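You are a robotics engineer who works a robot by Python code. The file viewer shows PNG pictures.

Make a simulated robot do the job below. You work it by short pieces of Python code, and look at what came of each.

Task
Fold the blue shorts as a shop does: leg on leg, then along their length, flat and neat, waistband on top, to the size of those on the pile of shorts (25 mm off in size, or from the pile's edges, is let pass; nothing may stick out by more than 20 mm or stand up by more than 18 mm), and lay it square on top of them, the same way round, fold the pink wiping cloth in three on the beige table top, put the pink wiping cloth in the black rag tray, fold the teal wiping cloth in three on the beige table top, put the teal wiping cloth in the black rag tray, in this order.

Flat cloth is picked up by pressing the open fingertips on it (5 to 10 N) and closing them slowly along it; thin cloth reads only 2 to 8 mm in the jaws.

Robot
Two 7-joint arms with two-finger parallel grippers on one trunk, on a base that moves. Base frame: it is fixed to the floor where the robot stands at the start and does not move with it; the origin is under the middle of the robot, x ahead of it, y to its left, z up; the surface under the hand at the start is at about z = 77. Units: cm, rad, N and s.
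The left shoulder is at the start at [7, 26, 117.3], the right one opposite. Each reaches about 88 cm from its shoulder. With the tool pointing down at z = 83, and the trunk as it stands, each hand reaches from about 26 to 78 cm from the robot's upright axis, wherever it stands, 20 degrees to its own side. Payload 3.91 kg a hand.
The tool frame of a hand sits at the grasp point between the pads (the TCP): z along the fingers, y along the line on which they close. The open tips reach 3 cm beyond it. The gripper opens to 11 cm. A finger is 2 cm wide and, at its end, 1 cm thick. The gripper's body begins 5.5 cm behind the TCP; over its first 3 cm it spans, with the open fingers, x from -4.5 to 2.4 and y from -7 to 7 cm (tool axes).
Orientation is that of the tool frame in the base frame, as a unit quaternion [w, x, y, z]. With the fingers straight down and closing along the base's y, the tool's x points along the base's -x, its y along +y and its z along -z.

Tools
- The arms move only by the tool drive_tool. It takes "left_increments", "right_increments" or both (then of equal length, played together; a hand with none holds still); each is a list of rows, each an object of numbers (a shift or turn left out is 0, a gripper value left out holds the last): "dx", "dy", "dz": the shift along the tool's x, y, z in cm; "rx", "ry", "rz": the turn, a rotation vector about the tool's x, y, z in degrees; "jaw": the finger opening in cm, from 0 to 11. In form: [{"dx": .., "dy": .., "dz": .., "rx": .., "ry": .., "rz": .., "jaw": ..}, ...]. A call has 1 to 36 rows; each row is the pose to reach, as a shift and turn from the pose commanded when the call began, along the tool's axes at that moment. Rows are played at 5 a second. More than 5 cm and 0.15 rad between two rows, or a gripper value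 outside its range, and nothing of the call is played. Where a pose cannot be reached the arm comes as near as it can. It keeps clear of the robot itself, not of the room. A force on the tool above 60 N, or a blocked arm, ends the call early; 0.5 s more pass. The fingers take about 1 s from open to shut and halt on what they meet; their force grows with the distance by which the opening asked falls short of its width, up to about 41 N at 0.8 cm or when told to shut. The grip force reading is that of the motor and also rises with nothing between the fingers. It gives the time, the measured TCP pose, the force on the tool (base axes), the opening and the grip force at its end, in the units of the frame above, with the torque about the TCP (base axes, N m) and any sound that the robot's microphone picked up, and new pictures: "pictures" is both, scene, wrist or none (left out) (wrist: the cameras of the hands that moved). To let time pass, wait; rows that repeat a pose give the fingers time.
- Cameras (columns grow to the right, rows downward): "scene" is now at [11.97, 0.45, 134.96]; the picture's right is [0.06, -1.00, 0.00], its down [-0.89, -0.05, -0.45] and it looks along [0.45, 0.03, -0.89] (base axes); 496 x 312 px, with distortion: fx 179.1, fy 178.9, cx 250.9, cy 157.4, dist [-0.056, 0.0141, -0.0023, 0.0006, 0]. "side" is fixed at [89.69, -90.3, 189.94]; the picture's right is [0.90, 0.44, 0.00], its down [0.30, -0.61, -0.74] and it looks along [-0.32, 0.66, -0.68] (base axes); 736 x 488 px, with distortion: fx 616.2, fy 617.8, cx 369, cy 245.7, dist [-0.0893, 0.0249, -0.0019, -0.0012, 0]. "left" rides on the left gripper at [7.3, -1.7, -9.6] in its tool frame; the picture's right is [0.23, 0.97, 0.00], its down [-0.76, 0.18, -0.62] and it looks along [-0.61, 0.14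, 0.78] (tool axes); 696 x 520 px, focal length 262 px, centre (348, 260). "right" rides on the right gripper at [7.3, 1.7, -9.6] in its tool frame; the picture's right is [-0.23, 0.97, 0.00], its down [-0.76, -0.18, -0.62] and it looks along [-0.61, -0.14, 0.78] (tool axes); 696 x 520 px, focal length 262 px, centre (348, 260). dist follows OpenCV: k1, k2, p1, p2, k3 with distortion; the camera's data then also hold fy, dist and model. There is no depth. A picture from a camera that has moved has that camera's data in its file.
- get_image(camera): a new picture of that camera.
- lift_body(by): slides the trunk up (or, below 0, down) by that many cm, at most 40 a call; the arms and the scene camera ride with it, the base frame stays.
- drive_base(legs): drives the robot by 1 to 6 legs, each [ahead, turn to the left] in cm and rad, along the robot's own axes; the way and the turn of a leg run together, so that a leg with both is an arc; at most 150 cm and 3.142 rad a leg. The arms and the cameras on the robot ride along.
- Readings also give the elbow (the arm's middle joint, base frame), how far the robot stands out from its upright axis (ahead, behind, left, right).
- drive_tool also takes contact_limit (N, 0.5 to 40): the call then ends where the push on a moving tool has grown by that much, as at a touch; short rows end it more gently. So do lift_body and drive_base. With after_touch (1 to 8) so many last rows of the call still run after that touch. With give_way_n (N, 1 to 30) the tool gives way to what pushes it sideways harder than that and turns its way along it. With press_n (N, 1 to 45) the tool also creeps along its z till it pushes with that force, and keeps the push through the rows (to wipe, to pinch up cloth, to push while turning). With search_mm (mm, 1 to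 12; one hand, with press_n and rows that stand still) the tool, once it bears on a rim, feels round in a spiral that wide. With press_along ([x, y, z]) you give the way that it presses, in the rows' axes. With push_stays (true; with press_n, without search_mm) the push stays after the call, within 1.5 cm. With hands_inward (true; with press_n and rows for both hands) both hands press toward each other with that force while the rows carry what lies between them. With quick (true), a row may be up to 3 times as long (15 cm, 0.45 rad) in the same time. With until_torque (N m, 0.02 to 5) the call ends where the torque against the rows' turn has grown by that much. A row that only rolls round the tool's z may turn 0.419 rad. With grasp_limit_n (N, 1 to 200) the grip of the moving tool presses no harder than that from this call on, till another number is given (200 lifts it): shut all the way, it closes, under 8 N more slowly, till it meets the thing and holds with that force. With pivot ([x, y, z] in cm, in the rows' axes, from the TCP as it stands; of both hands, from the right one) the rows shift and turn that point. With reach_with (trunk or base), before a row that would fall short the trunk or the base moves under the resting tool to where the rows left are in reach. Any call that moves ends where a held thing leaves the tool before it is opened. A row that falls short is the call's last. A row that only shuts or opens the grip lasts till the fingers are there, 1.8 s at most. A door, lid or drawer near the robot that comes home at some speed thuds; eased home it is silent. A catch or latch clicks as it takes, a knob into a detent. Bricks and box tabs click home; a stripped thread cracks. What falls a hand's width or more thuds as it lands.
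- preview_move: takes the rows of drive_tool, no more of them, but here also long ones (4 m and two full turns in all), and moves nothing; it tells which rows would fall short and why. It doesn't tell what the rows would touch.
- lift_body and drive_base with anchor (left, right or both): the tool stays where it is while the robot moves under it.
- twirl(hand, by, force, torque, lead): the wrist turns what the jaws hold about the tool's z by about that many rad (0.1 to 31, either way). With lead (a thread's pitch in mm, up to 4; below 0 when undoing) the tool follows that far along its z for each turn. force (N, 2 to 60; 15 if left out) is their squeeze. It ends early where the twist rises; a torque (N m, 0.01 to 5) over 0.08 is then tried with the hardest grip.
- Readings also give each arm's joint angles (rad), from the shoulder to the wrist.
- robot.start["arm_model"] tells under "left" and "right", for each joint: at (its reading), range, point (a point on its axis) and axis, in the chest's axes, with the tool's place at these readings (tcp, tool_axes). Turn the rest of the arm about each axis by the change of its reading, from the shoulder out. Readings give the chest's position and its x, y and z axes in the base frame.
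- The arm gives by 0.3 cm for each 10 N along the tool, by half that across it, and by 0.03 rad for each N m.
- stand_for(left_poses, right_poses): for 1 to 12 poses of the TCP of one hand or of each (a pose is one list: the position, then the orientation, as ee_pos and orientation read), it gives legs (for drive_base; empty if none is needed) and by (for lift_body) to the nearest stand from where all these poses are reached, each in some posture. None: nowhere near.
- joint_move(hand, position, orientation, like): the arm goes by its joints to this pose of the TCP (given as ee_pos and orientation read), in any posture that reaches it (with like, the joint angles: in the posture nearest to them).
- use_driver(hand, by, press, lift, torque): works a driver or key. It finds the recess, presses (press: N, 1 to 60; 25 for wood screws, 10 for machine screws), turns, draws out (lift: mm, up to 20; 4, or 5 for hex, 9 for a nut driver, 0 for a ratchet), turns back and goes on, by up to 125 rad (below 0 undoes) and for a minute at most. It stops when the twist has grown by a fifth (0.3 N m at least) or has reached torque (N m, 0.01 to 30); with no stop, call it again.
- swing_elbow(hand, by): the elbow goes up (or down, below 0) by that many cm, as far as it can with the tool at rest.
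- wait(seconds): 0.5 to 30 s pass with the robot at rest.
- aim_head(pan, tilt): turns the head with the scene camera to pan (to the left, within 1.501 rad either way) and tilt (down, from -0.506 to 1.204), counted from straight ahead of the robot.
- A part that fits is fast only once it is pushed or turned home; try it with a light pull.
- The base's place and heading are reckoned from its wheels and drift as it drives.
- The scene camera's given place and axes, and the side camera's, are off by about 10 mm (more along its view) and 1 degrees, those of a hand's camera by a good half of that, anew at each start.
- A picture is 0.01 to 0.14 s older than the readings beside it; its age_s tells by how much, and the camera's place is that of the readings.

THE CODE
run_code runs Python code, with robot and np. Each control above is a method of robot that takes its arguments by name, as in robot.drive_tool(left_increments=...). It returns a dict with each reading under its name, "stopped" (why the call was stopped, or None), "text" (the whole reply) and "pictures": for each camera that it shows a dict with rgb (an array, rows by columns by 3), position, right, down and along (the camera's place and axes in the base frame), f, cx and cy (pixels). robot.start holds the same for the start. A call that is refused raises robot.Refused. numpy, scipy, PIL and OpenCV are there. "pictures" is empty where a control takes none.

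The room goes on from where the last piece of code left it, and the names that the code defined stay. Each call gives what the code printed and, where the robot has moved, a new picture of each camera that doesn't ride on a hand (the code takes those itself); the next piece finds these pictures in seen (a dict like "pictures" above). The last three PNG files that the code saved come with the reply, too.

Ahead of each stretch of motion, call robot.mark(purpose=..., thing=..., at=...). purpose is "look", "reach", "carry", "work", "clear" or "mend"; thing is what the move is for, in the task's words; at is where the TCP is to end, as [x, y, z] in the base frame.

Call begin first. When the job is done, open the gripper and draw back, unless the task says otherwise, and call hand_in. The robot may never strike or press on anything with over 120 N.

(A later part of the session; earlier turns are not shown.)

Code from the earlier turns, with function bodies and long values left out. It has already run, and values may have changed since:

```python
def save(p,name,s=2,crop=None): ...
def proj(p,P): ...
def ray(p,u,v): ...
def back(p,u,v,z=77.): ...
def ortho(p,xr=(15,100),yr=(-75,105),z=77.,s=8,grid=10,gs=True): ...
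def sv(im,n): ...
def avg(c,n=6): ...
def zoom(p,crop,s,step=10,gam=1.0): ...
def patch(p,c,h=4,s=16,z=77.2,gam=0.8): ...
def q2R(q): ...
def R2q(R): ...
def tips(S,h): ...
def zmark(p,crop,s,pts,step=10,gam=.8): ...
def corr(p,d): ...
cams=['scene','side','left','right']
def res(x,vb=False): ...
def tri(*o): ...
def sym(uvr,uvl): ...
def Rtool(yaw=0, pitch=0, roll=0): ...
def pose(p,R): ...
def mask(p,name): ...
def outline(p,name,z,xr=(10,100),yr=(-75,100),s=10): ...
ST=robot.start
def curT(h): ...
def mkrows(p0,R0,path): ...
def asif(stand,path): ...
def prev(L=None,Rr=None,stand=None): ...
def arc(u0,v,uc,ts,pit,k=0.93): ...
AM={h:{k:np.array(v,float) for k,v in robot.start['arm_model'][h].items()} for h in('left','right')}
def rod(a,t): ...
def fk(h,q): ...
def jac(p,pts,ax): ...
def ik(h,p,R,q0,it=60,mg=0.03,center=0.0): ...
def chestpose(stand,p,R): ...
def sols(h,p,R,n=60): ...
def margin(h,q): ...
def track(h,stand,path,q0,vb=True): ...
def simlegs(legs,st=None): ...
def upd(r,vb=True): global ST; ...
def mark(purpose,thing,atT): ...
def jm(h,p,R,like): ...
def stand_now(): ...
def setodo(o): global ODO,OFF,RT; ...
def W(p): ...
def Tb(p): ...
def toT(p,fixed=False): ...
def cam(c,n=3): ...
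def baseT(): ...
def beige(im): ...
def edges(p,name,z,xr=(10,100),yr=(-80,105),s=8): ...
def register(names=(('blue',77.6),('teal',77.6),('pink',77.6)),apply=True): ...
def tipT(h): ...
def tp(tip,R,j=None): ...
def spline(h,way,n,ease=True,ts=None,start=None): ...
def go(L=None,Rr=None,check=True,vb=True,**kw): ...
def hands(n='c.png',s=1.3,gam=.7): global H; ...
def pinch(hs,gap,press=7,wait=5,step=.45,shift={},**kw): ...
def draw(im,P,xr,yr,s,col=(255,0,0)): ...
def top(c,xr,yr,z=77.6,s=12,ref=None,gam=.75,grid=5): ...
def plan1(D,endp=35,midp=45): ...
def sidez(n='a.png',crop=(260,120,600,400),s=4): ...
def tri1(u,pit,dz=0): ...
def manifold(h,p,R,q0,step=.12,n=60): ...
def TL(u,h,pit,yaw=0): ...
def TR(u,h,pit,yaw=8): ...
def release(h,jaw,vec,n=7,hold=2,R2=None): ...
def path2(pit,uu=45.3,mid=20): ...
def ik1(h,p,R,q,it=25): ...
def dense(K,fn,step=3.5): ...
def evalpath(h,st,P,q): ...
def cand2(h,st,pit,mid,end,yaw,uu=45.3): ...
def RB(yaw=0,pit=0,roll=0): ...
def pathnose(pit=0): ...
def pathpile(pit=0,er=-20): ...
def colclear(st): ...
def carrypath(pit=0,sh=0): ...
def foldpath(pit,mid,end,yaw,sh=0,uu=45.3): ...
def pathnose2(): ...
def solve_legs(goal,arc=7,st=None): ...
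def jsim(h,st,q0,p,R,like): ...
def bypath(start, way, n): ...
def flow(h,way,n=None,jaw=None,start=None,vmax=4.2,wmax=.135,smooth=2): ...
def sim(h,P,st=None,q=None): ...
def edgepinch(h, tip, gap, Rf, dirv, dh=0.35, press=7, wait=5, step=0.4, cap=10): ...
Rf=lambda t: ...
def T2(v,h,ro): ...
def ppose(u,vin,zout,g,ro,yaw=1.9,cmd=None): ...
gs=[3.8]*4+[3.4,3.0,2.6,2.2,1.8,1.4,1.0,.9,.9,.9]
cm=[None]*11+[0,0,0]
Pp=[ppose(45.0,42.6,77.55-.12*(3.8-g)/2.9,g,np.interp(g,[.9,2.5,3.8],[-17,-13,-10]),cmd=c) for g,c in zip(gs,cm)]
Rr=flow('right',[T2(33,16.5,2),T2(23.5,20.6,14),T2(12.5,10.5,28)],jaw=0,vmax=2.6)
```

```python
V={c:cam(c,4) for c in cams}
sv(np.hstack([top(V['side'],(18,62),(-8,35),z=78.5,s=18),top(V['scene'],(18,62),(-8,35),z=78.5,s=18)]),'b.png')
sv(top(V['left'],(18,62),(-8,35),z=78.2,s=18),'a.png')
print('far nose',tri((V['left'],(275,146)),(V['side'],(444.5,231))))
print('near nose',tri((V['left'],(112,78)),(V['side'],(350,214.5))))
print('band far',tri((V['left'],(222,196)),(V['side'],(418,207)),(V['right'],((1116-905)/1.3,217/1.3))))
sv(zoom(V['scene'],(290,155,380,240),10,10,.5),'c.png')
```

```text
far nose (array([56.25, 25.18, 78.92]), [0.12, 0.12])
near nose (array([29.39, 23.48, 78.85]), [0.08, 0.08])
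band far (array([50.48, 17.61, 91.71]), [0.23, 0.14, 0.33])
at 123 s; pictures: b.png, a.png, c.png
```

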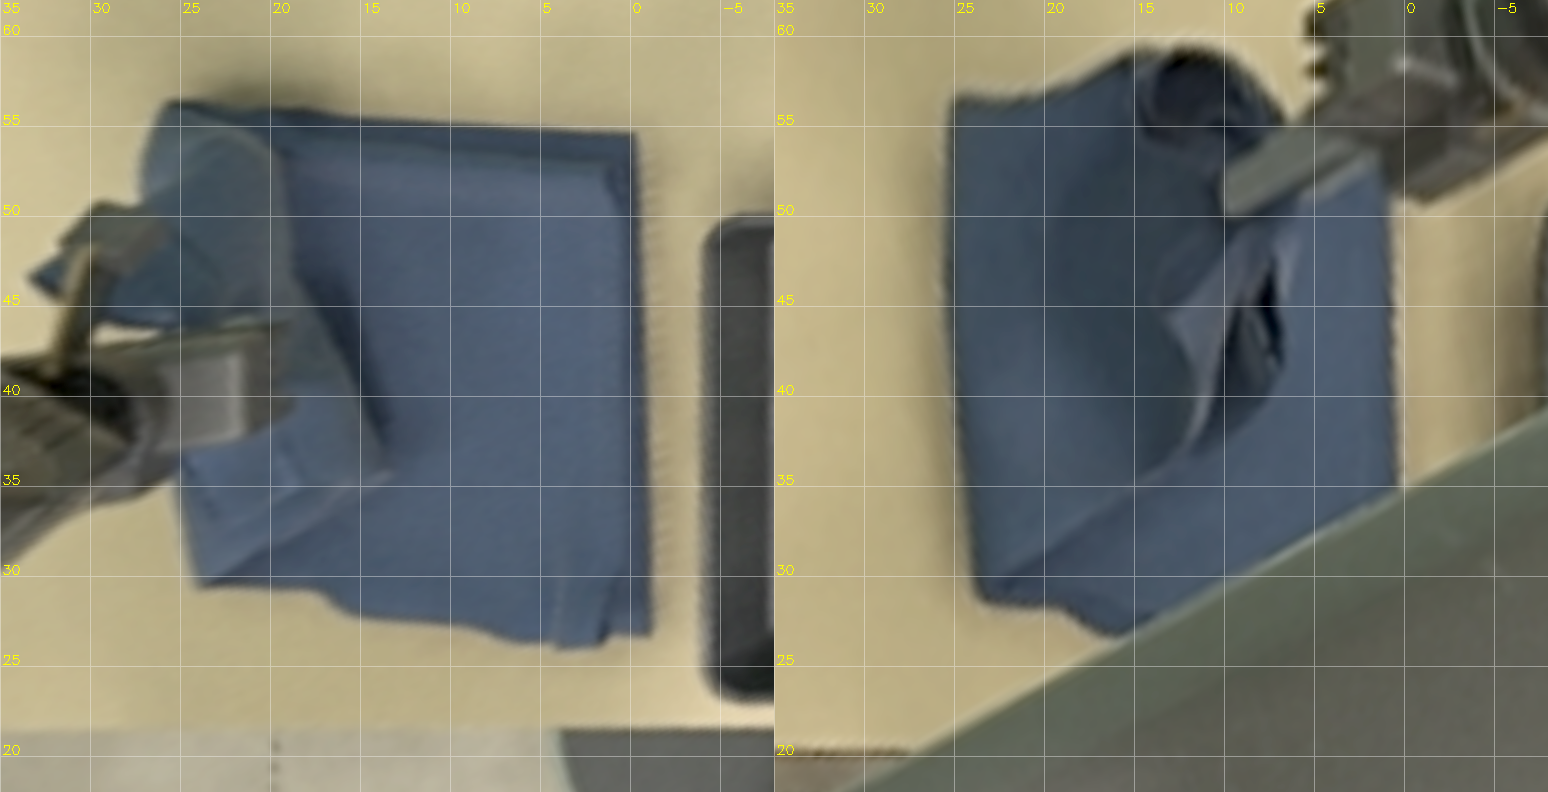

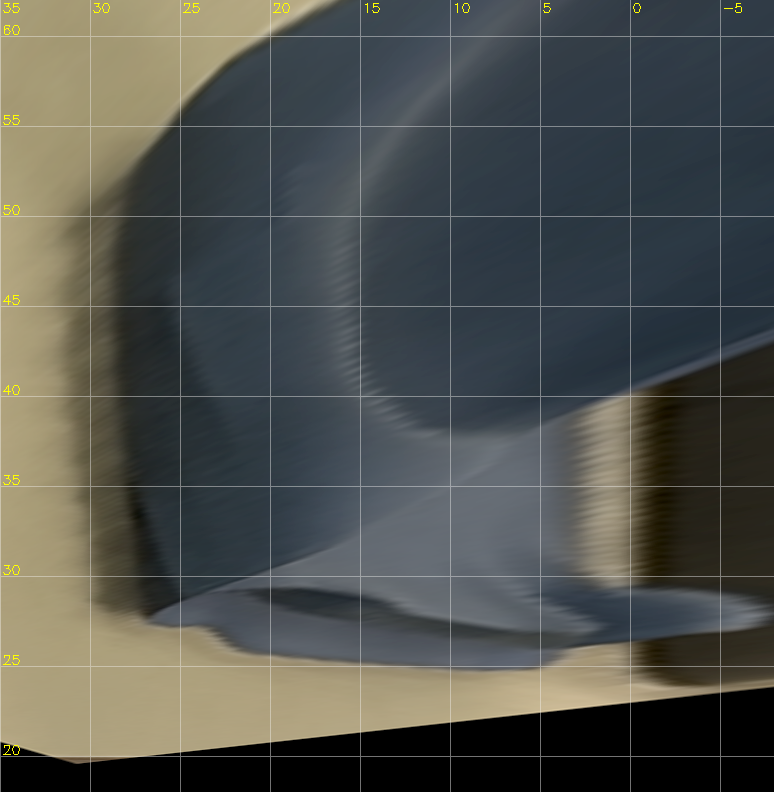

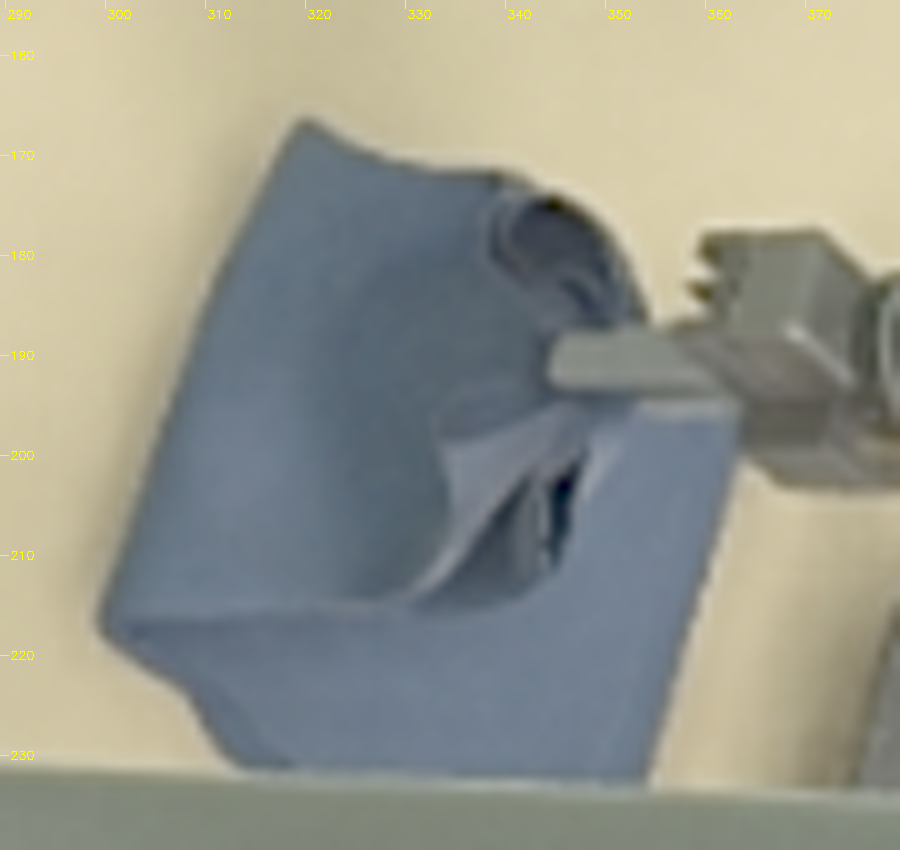

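```python
print(curT('right')[0], tipT('right'))
```

```text
[46.19 11.09 90.43] [46.14 12.5  87.78]
at 123 s; pictures: none, as the robot has not moved
```

```python
sidez('a.png'); hands('c.png')
sc=cam('scene');sd=cam('side')
sv(np.hstack([top(sc,(18,66),(-14,40),77.8,12),top(sd,(18,66),(-14,40),77.8,12)]),'b.png')
```

```text
at 123 s; pictures: a.png, c.png, b.png
```

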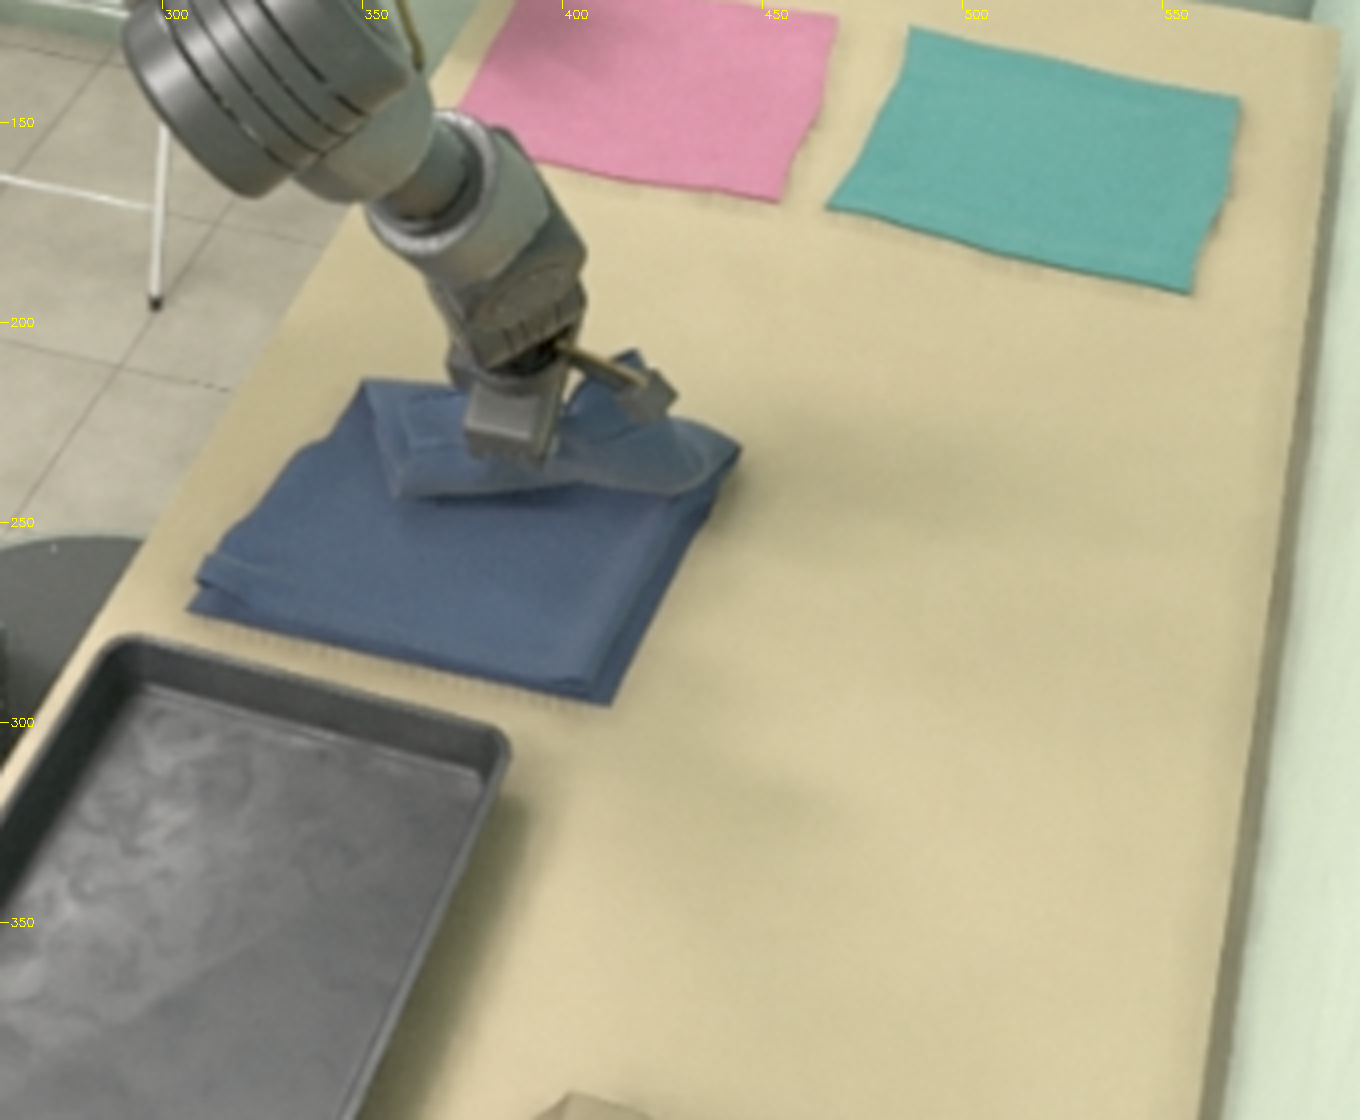

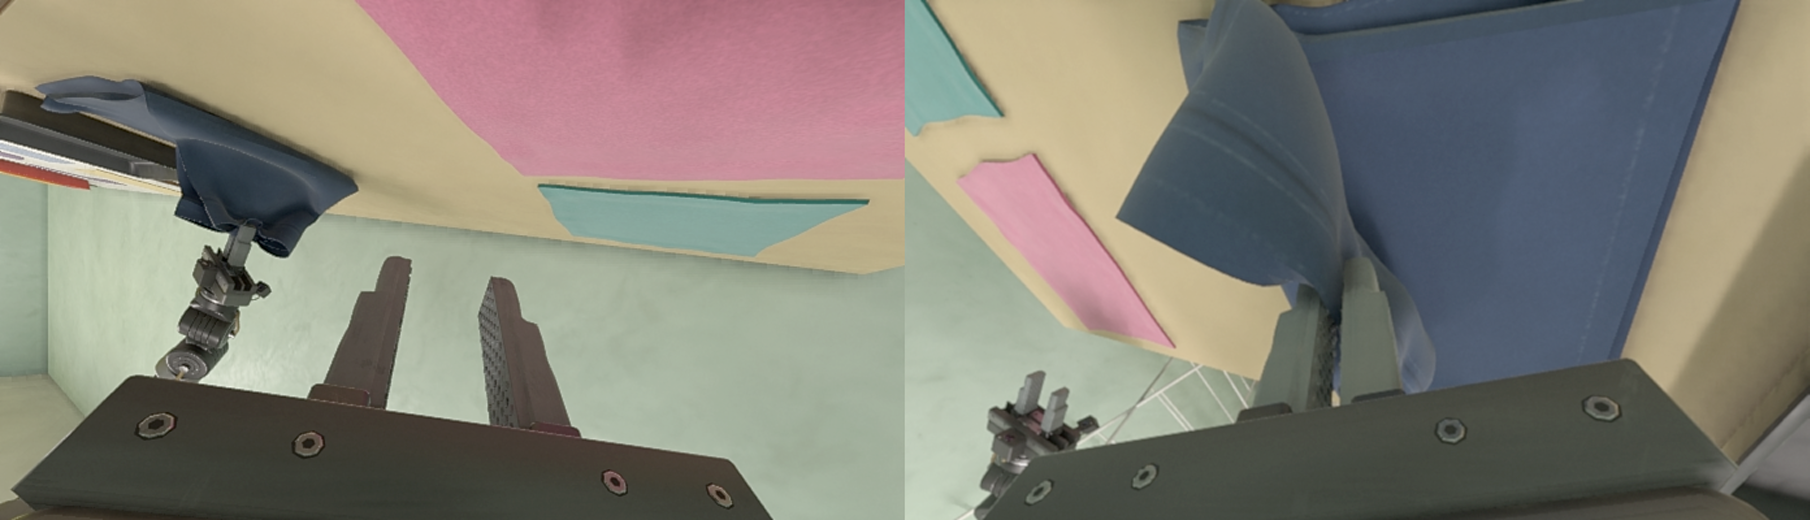

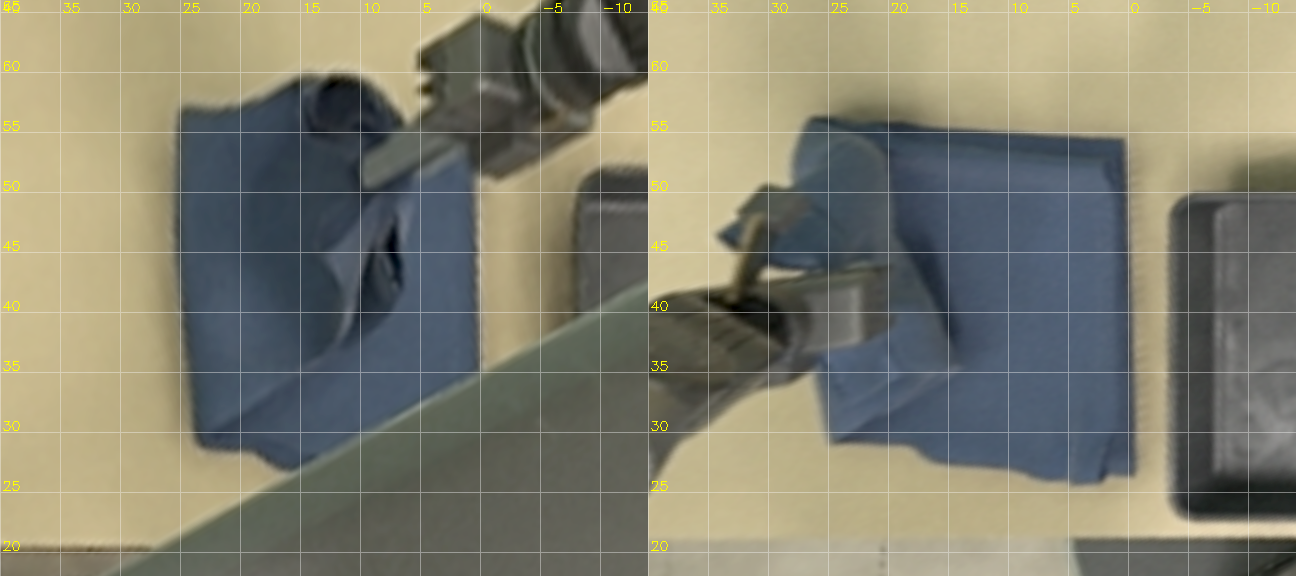

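```python
way=[T2(8,7.2,37),T2(3.5,3.9,44)]
mark('work','blue shorts',way[-1][0])
P=spline('right',way,9)
r=go(Rr=P)
sidez('a.png'); hands('c.png')
sc=cam('scene');sd=cam('side')
sv(np.hstack([top(sc,(18,66),(-14,40),78.3,12),top(sd,(18,66),(-14,40),78.3,12)]),'b.png')
```

```text
t 124.7 stopped None base [-2.7 30.7 28.3] chest z 141.21
  left [24.98 66.01 92.02] zdir [ 0.7  -0.54 -0.47] gap 3.08 gf 0.1 F [0.8, -0.2, 0.4] q [-0.031, 0.496, -0.197, 1.679, -0.997, -0.082, 0.26]
  right [46.35  1.44 83.39] zdir [-0.02  0.69 -0.72] gap 0.65 gf 27.1 F [-0.6, 1.4, -0.3] q [0.499, 1.208, -1.824, 1.297, 0.199, 0.578, -0.871]
at 125 s; pictures: scene, side, a.png, c.png, b.png
```

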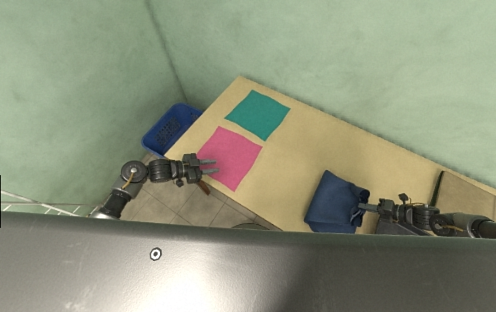

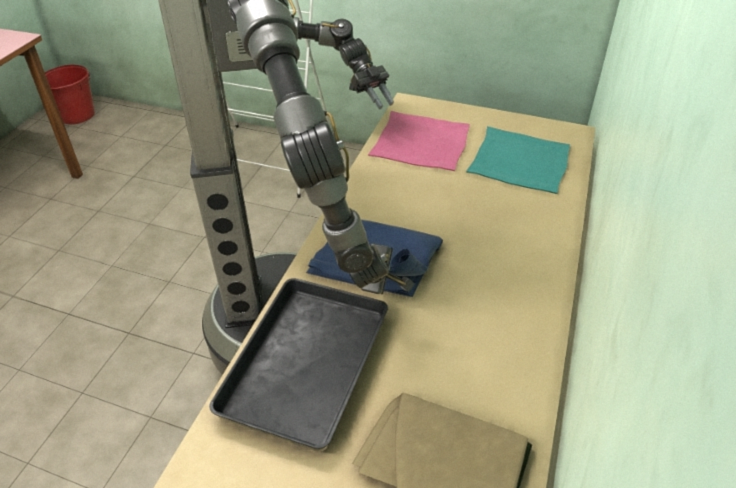

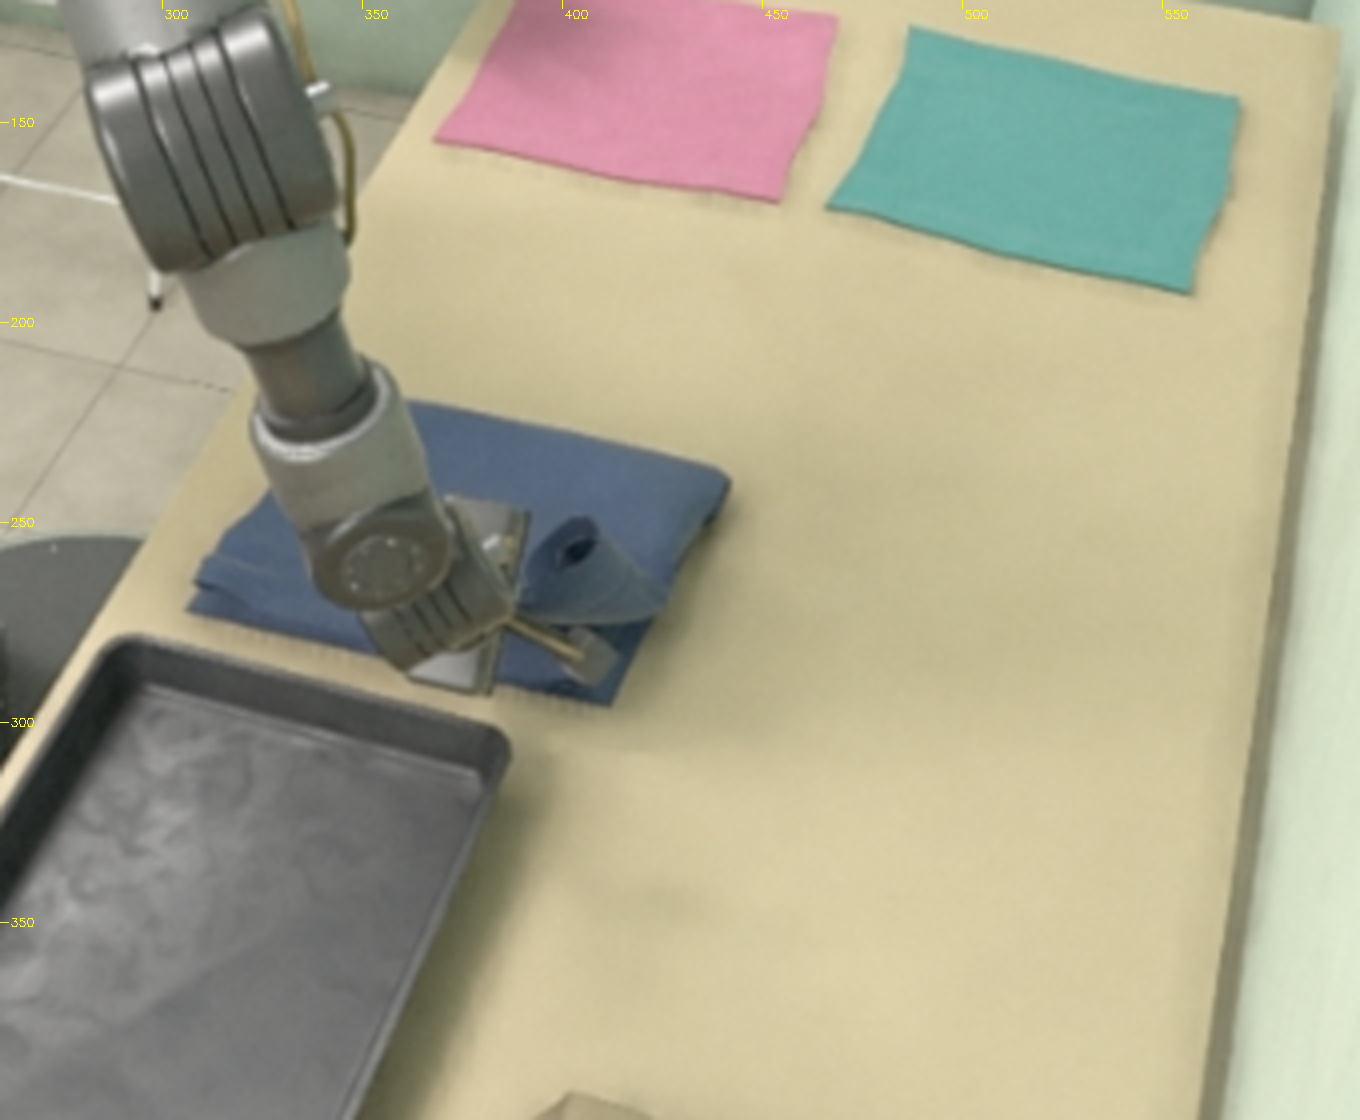

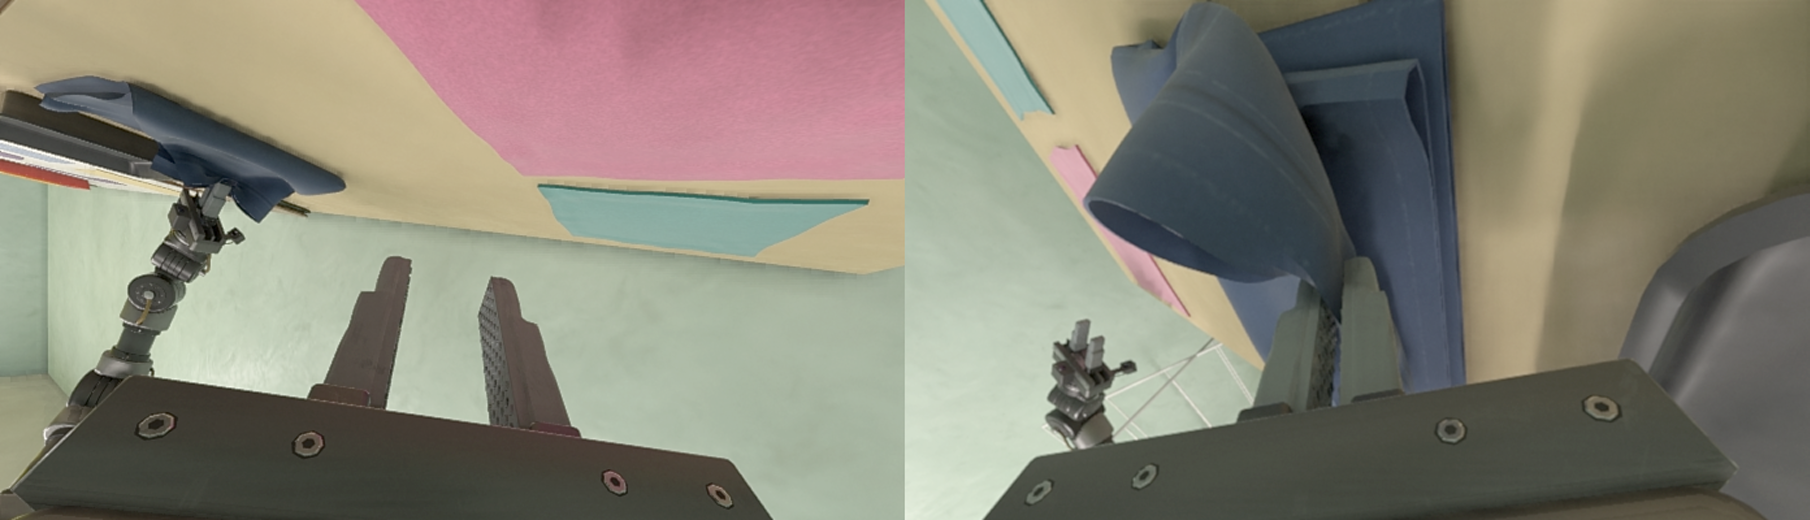

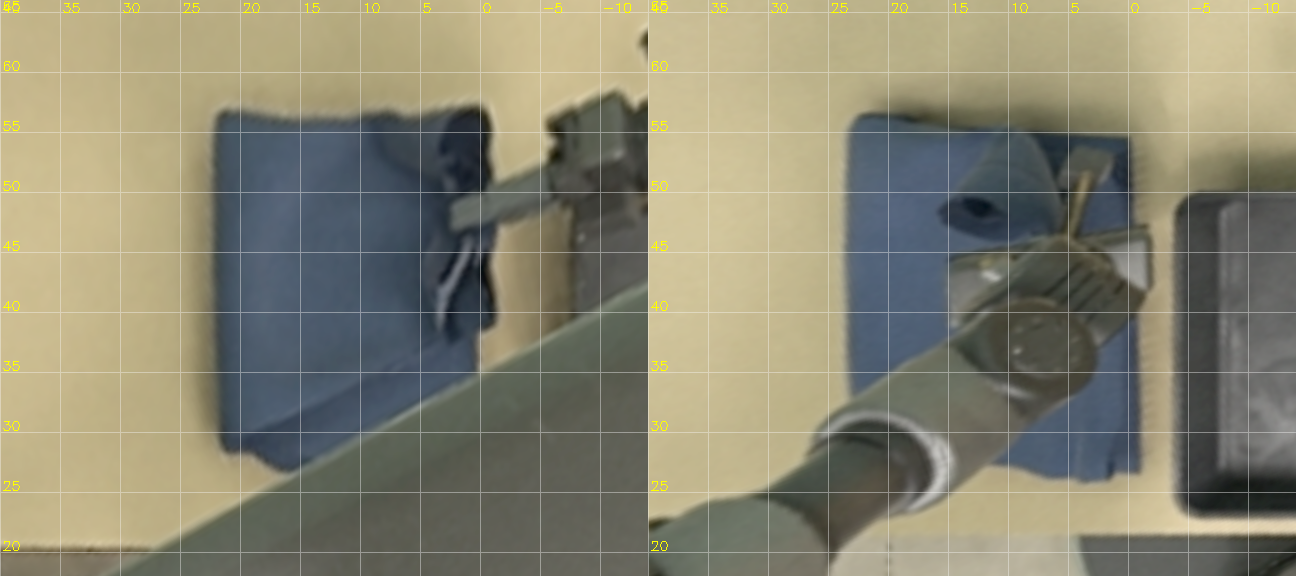

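```python
e=T2(0.7,2.6,44)
mark('work','blue shorts',e[0])
P=spline('right',[e],4)
st=P[-1]
P2=[(st[0],st[1],1.6),(st[0],st[1],3.0),(st[0],st[1],3.0)]
e2=tp((47.5,-2.0,77.3+9.5),RB(1.9,0,34),3.0)
P3=spline('right',[(st[0]+np.array([0,-2.0,2.4]),st[1],3.0),e2],6,start=P2[-1])
r=go(Rr=P)
mark('clear','blue shorts',e2[0])
r=go(Rr=P2+P3)
sidez('a.png'); hands('c.png')
sc=cam('scene');sd=cam('side')
sv(np.hstack([top(sc,(18,66),(-14,40),78.3,12),top(sd,(18,66),(-14,40),78.3,12)]),'b.png')
```

```text
t 126.2 stopped None base [-2.7 30.7 28.3] chest z 141.21
  left [24.99 66.02 92.01] zdir [ 0.7  -0.54 -0.47] gap 3.08 gf 0.1 F [0.6, -0.1, 0.6] q [-0.031, 0.496, -0.197, 1.679, -0.997, -0.082, 0.26]
  right [46.57 -1.36 82.05] zdir [-0.02  0.69 -0.72] gap 0.65 gf 27.2 F [-0.8, 1.6, 0.0] q [0.431, 1.175, -1.799, 1.155, 0.258, 0.679, -0.855]
t 128.9 stopped None base [-2.7 30.7 28.3] chest z 141.2
  left [24.97 66.02 92.01] zdir [ 0.7  -0.54 -0.47] gap 3.08 gf 0.1 F [0.6, -0.1, 0.5] q [-0.031, 0.496, -0.197, 1.679, -0.997, -0.082, 0.26]
  right [47.57 -3.73 89.31] zdir [-0.02  0.56 -0.83] gap 3.04 gf 0.1 F [-0.4, 0.7, 0.2] q [0.665, 1.417, -1.833, 1.497, -0.089, 0.456, -0.974]
at 129 s; pictures: scene, side, a.png, c.png, b.png
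```

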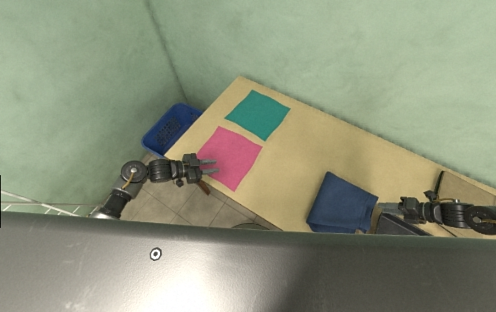

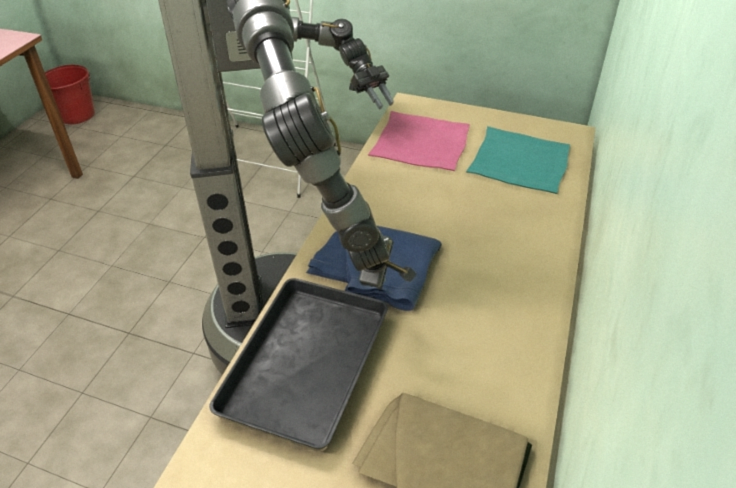

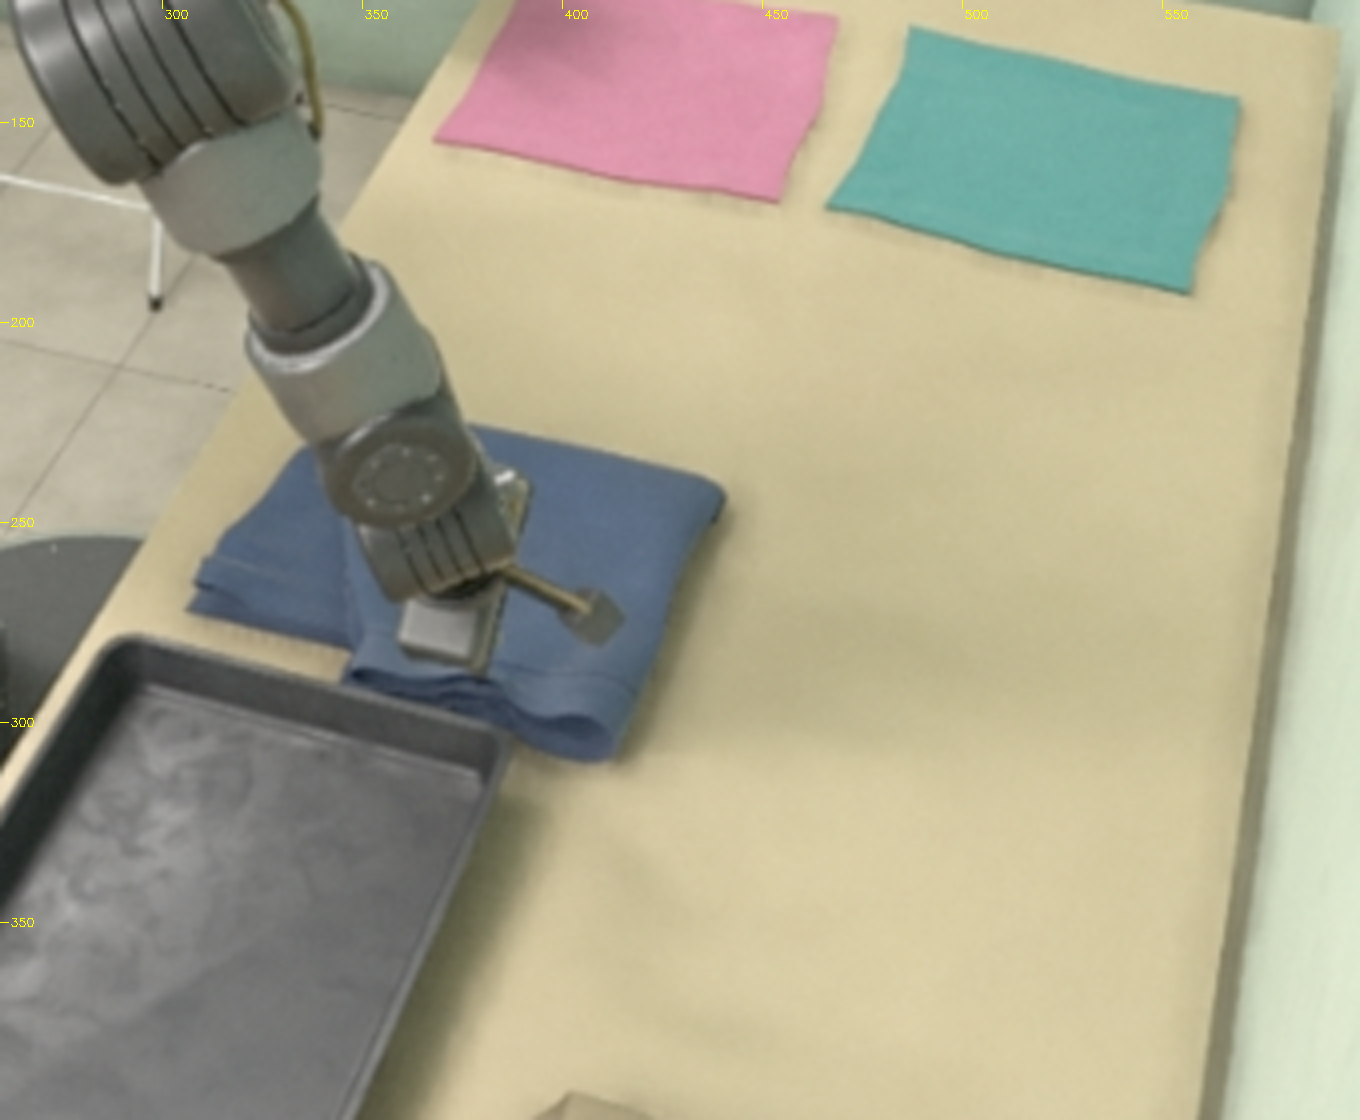

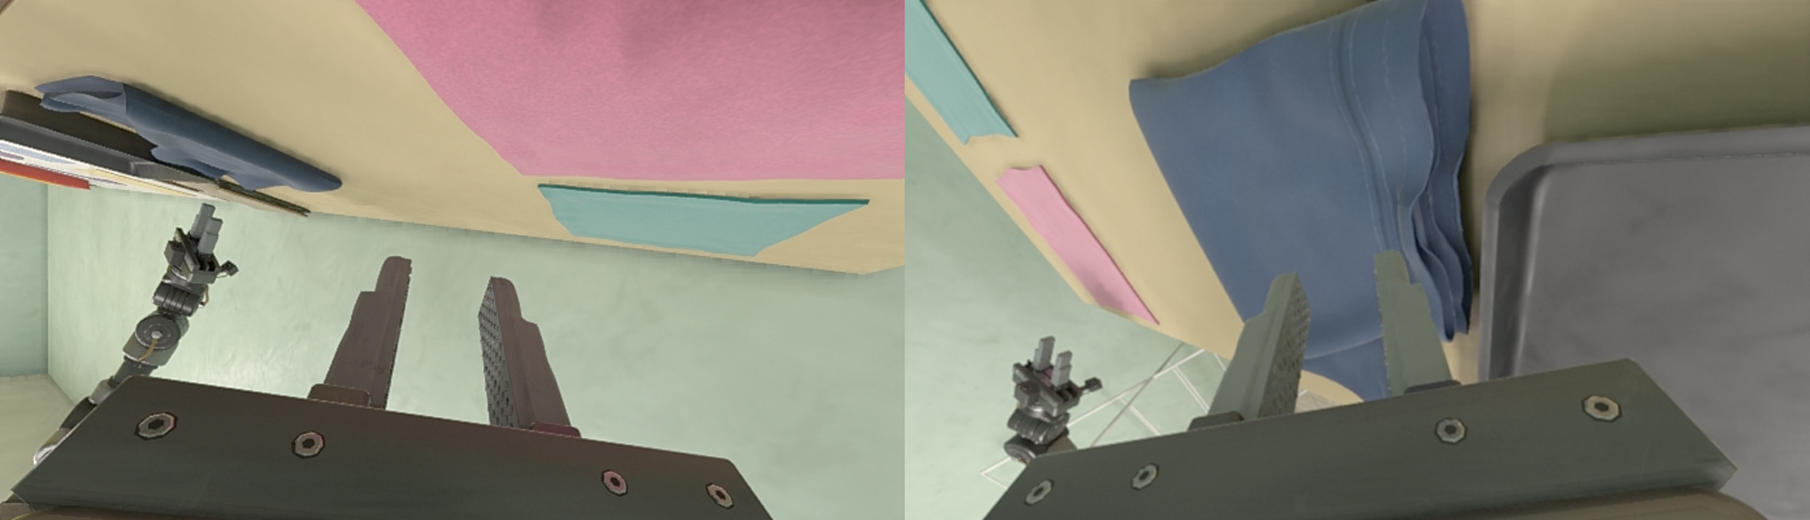

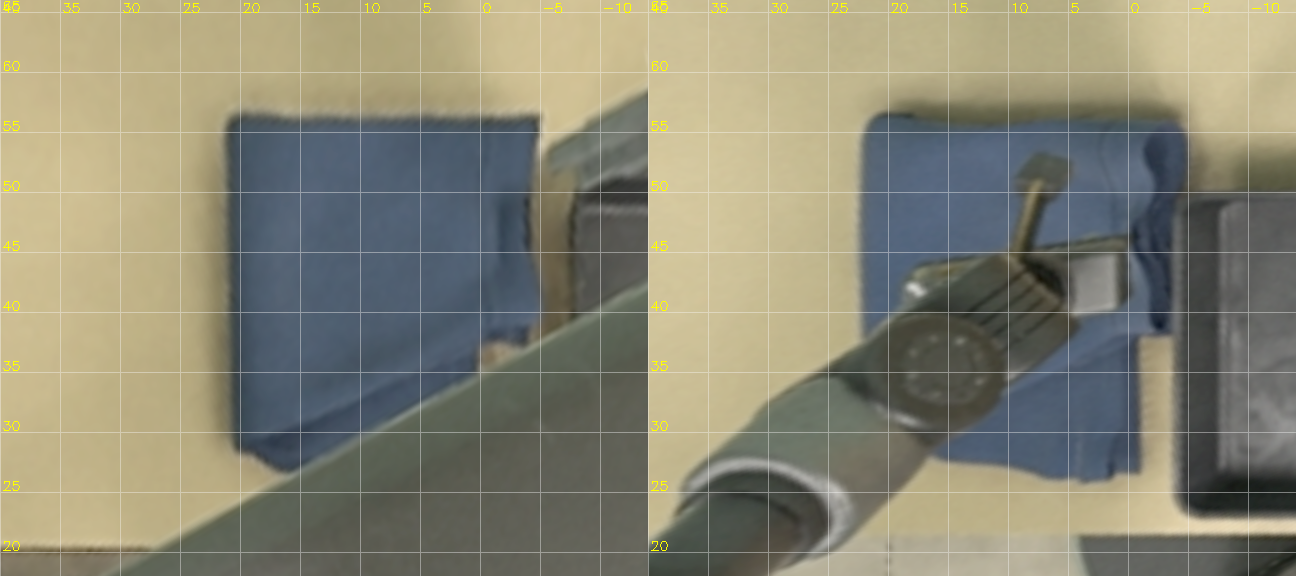

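```python
L=cam('left',6);Rr=cam('right',6)
im=zoom(L,(10,40,290,170),5,20,.55)[::-1,::-1].copy();sv(im,'a.png')
sv(zoom(Rr,(150,0,470,320),4,20,.6),'b.png')
import time
```

```text
at 129 s; pictures: a.png, b.png
```

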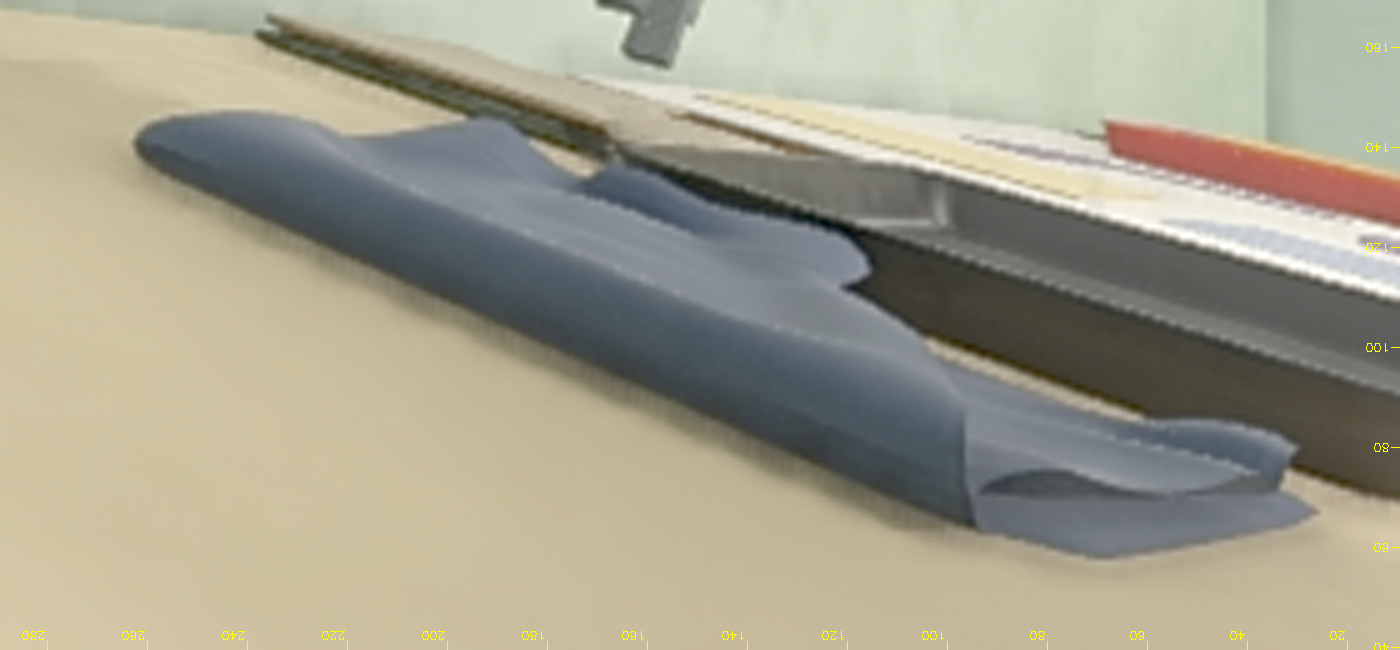

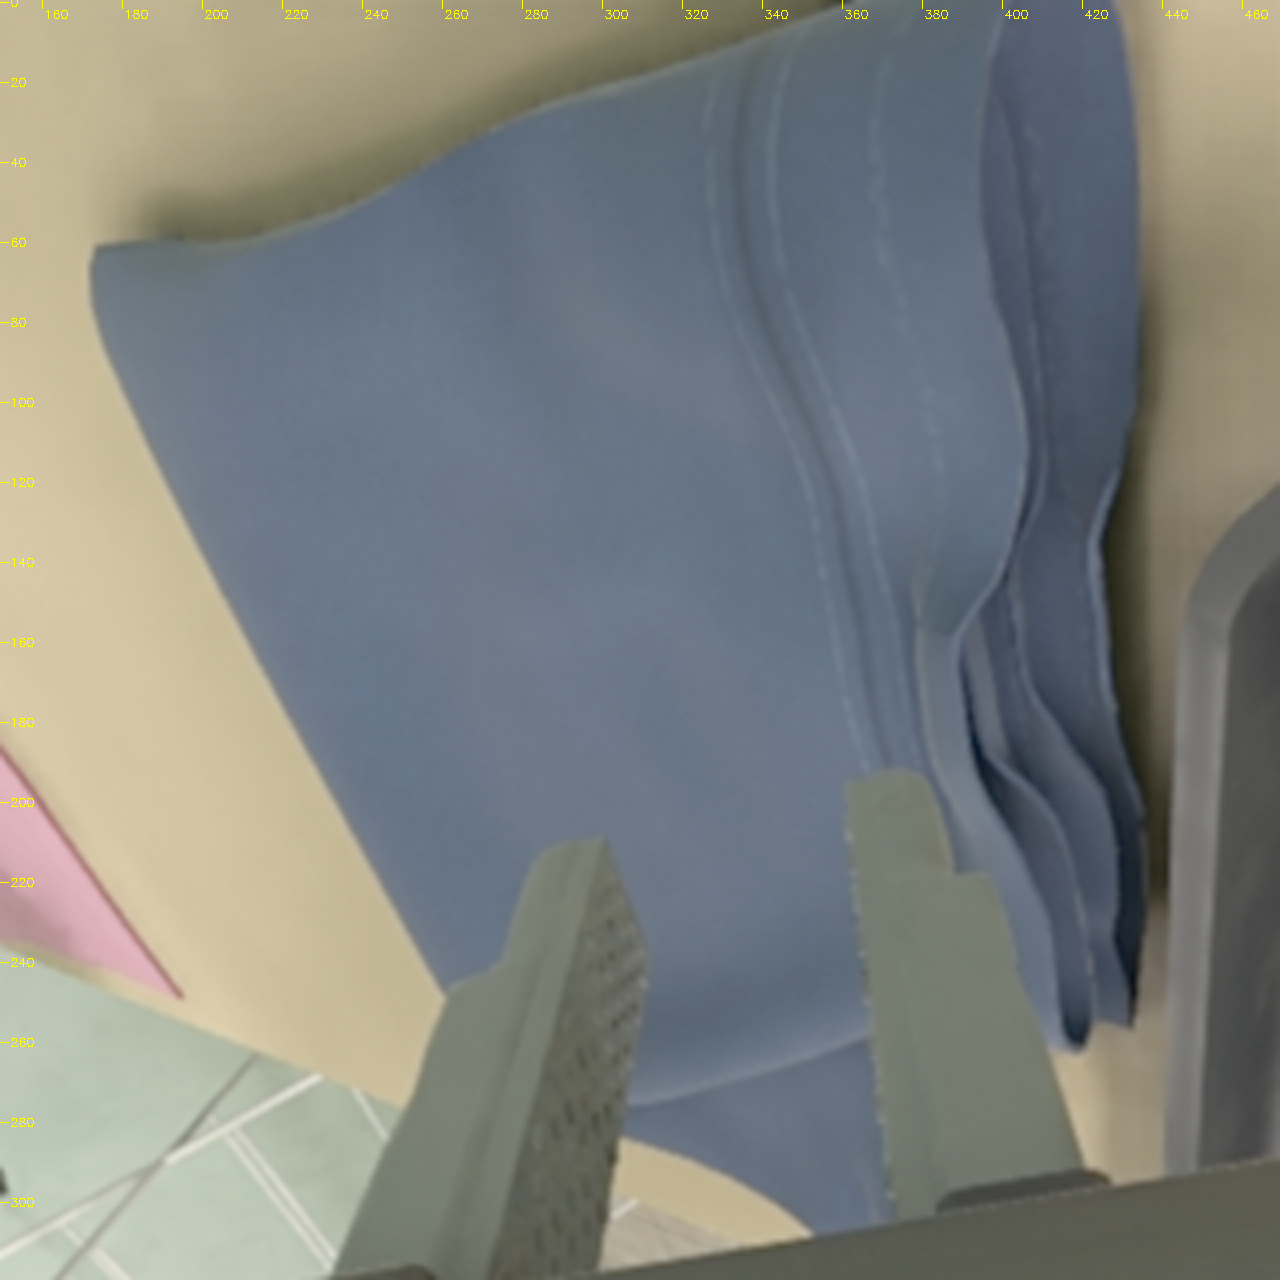

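```python
import itertools
def pathL(ro=-45,pit=0,ro2=None,B=False):
    ro2=ro if ro2 is None else ro2
    K=[(42.7,26,84,ro,1.3),(42.7,20,78.5,ro,1.3),(43,15,92,ro,1.3),(47,6,108,ro2,1.3),(60,-20,112,ro2,-1),(73,-48,109,ro2,-4),(73.5,-47,103,ro2,-4),(74,-38,91,ro,-4),(74.4,-31,81.5,ro,-4)]
    return dense(K,lambda k:tp(k[:3],(RB if B else Rtool)(k[4],pit,k[3])),step=6)
qL=np.array(ST['left_joint angles'])
res=[]
t0=time.time()
for ro,pit in[(-45,0),(-45,15),(-35,10)]:
  P=pathL(ro,pit)
  for u,v,a,lf in itertools.product((10,17),(-36,-26,-16,-6),(-20,0,20),(8,18,25)):
    st=(u,v,a,lf)
    if colclear(st)>16.5: continue
    q,e,_=ik('left',*chestpose(st,*P[0][:2]),qL,it=80)
    if e>.15: continue
    r_=evalpath('left',st,P,q)
    if r_ is not None: res.append((r_[0],round(r_[1],2),round(r_[2],2),ro,pit,st,np.round(q,2)))
res.sort(key=lambda x:-x[0])
for x in res[:25]:print(x)
print(len(res),time.time()-t0,AM['left']['range'])
```

```text
(np.float64(0.07), np.float64(0.4), np.float64(5.05), -45, 15, (10, -26, -20, 25), array([-0.54,  0.98, -0.01,  0.71, -1.08,  0.86,  0.91]))
(np.float64(0.03), np.float64(0.54), np.float64(5.29), -45, 0, (10, -36, 0, 8), array([ 1.22,  1.11, -2.28,  0.6 , -1.26,  1.42,  0.93]))
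(np.float64(0.03), np.float64(0.75), np.float64(6.44), -45, 0, (10, -26, -20, 25), array([-0.12,  1.09, -0.8 ,  0.55, -1.03,  1.11,  1.  ]))
(np.float64(0.03), np.float64(0.59), np.float64(4.84), -45, 0, (17, -36, 20, 8), array([ 1.36,  0.74, -2.44,  0.58, -1.23,  1.42,  1.  ]))
(np.float64(0.03), np.float64(0.58), np.float64(5.61), -45, 0, (17, -26, -20, 25), array([-0.46,  1.05, -0.36,  0.66, -1.16,  0.94,  0.82]))
(np.float64(0.03), np.float64(0.54), np.float64(4.89), -45, 0, (17, -26, 0, 18), array([-0.01,  1.14, -0.34,  1.05, -1.44,  0.49,  1.03]))
(np.float64(0.03), np.float64(0.9), np.float64(5.68), -45, 15, (10, -36, 0, 18), array([ 0.63,  1.1 , -1.5 ,  0.48, -0.94,  1.26,  1.12]))
(np.float64(0.03), np.float64(0.37), np.float64(4.76), -45, 15, (10, -26, 0, 18), array([-0.09,  1.02,  0.  ,  1.05, -1.38,  0.37,  1.07]))
(np.float64(0.03), np.float64(0.68), np.float64(5.99), -45, 15, (17, -36, 0, 18), array([ 0.3 ,  1.2 , -1.07,  0.62, -1.11,  1.12,  0.91]))
(np.float64(0.03), np.float64(0.28), np.float64(4.0), -45, 15, (17, -36, 20, 8), array([ 1.09,  1.02, -1.46,  0.76, -1.44,  0.83,  0.97]))
(np.float64(0.03), np.float64(0.81), np.float64(5.27), -45, 15, (17, -36, 20, 18), array([ 1.  ,  0.78, -1.95,  0.4 , -0.98,  1.29,  1.1 ]))
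(np.float64(0.03), np.float64(0.36), np.float64(4.9), -45, 15, (17, -26, 0, 25), array([-0.14,  0.95, -0.12,  0.83, -1.31,  0.47,  0.83]))
(np.float64(0.03), np.float64(0.56), np.float64(5.4), -35, 10, (10, -36, 0, 18), array([ 0.56,  1.1 , -0.92,  0.45, -1.4 ,  0.64,  0.76]))
(np.float64(0.03), np.float64(0.45), np.float64(5.06), -35, 10, (10, -26, 0, 18), array([-0.14,  1.02,  0.07,  1.26, -1.37,  0.15,  1.22]))
(np.float64(0.03), np.float64(0.5), np.float64(3.98), -35, 10, (17, -36, 20, 8), array([ 1.  ,  1.09, -1.19,  1.01, -1.44,  0.48,  1.14]))
15 2.861935615539551 [[-1.15  2.97]
 [-0.4   2.57]
 [-2.57  2.57]
 [ 0.03  2.51]
 [-1.47  1.47]
 [-2.01  2.01]
 [-3.    3.  ]]
at 129 s; pictures: none, as the robot has not moved
```

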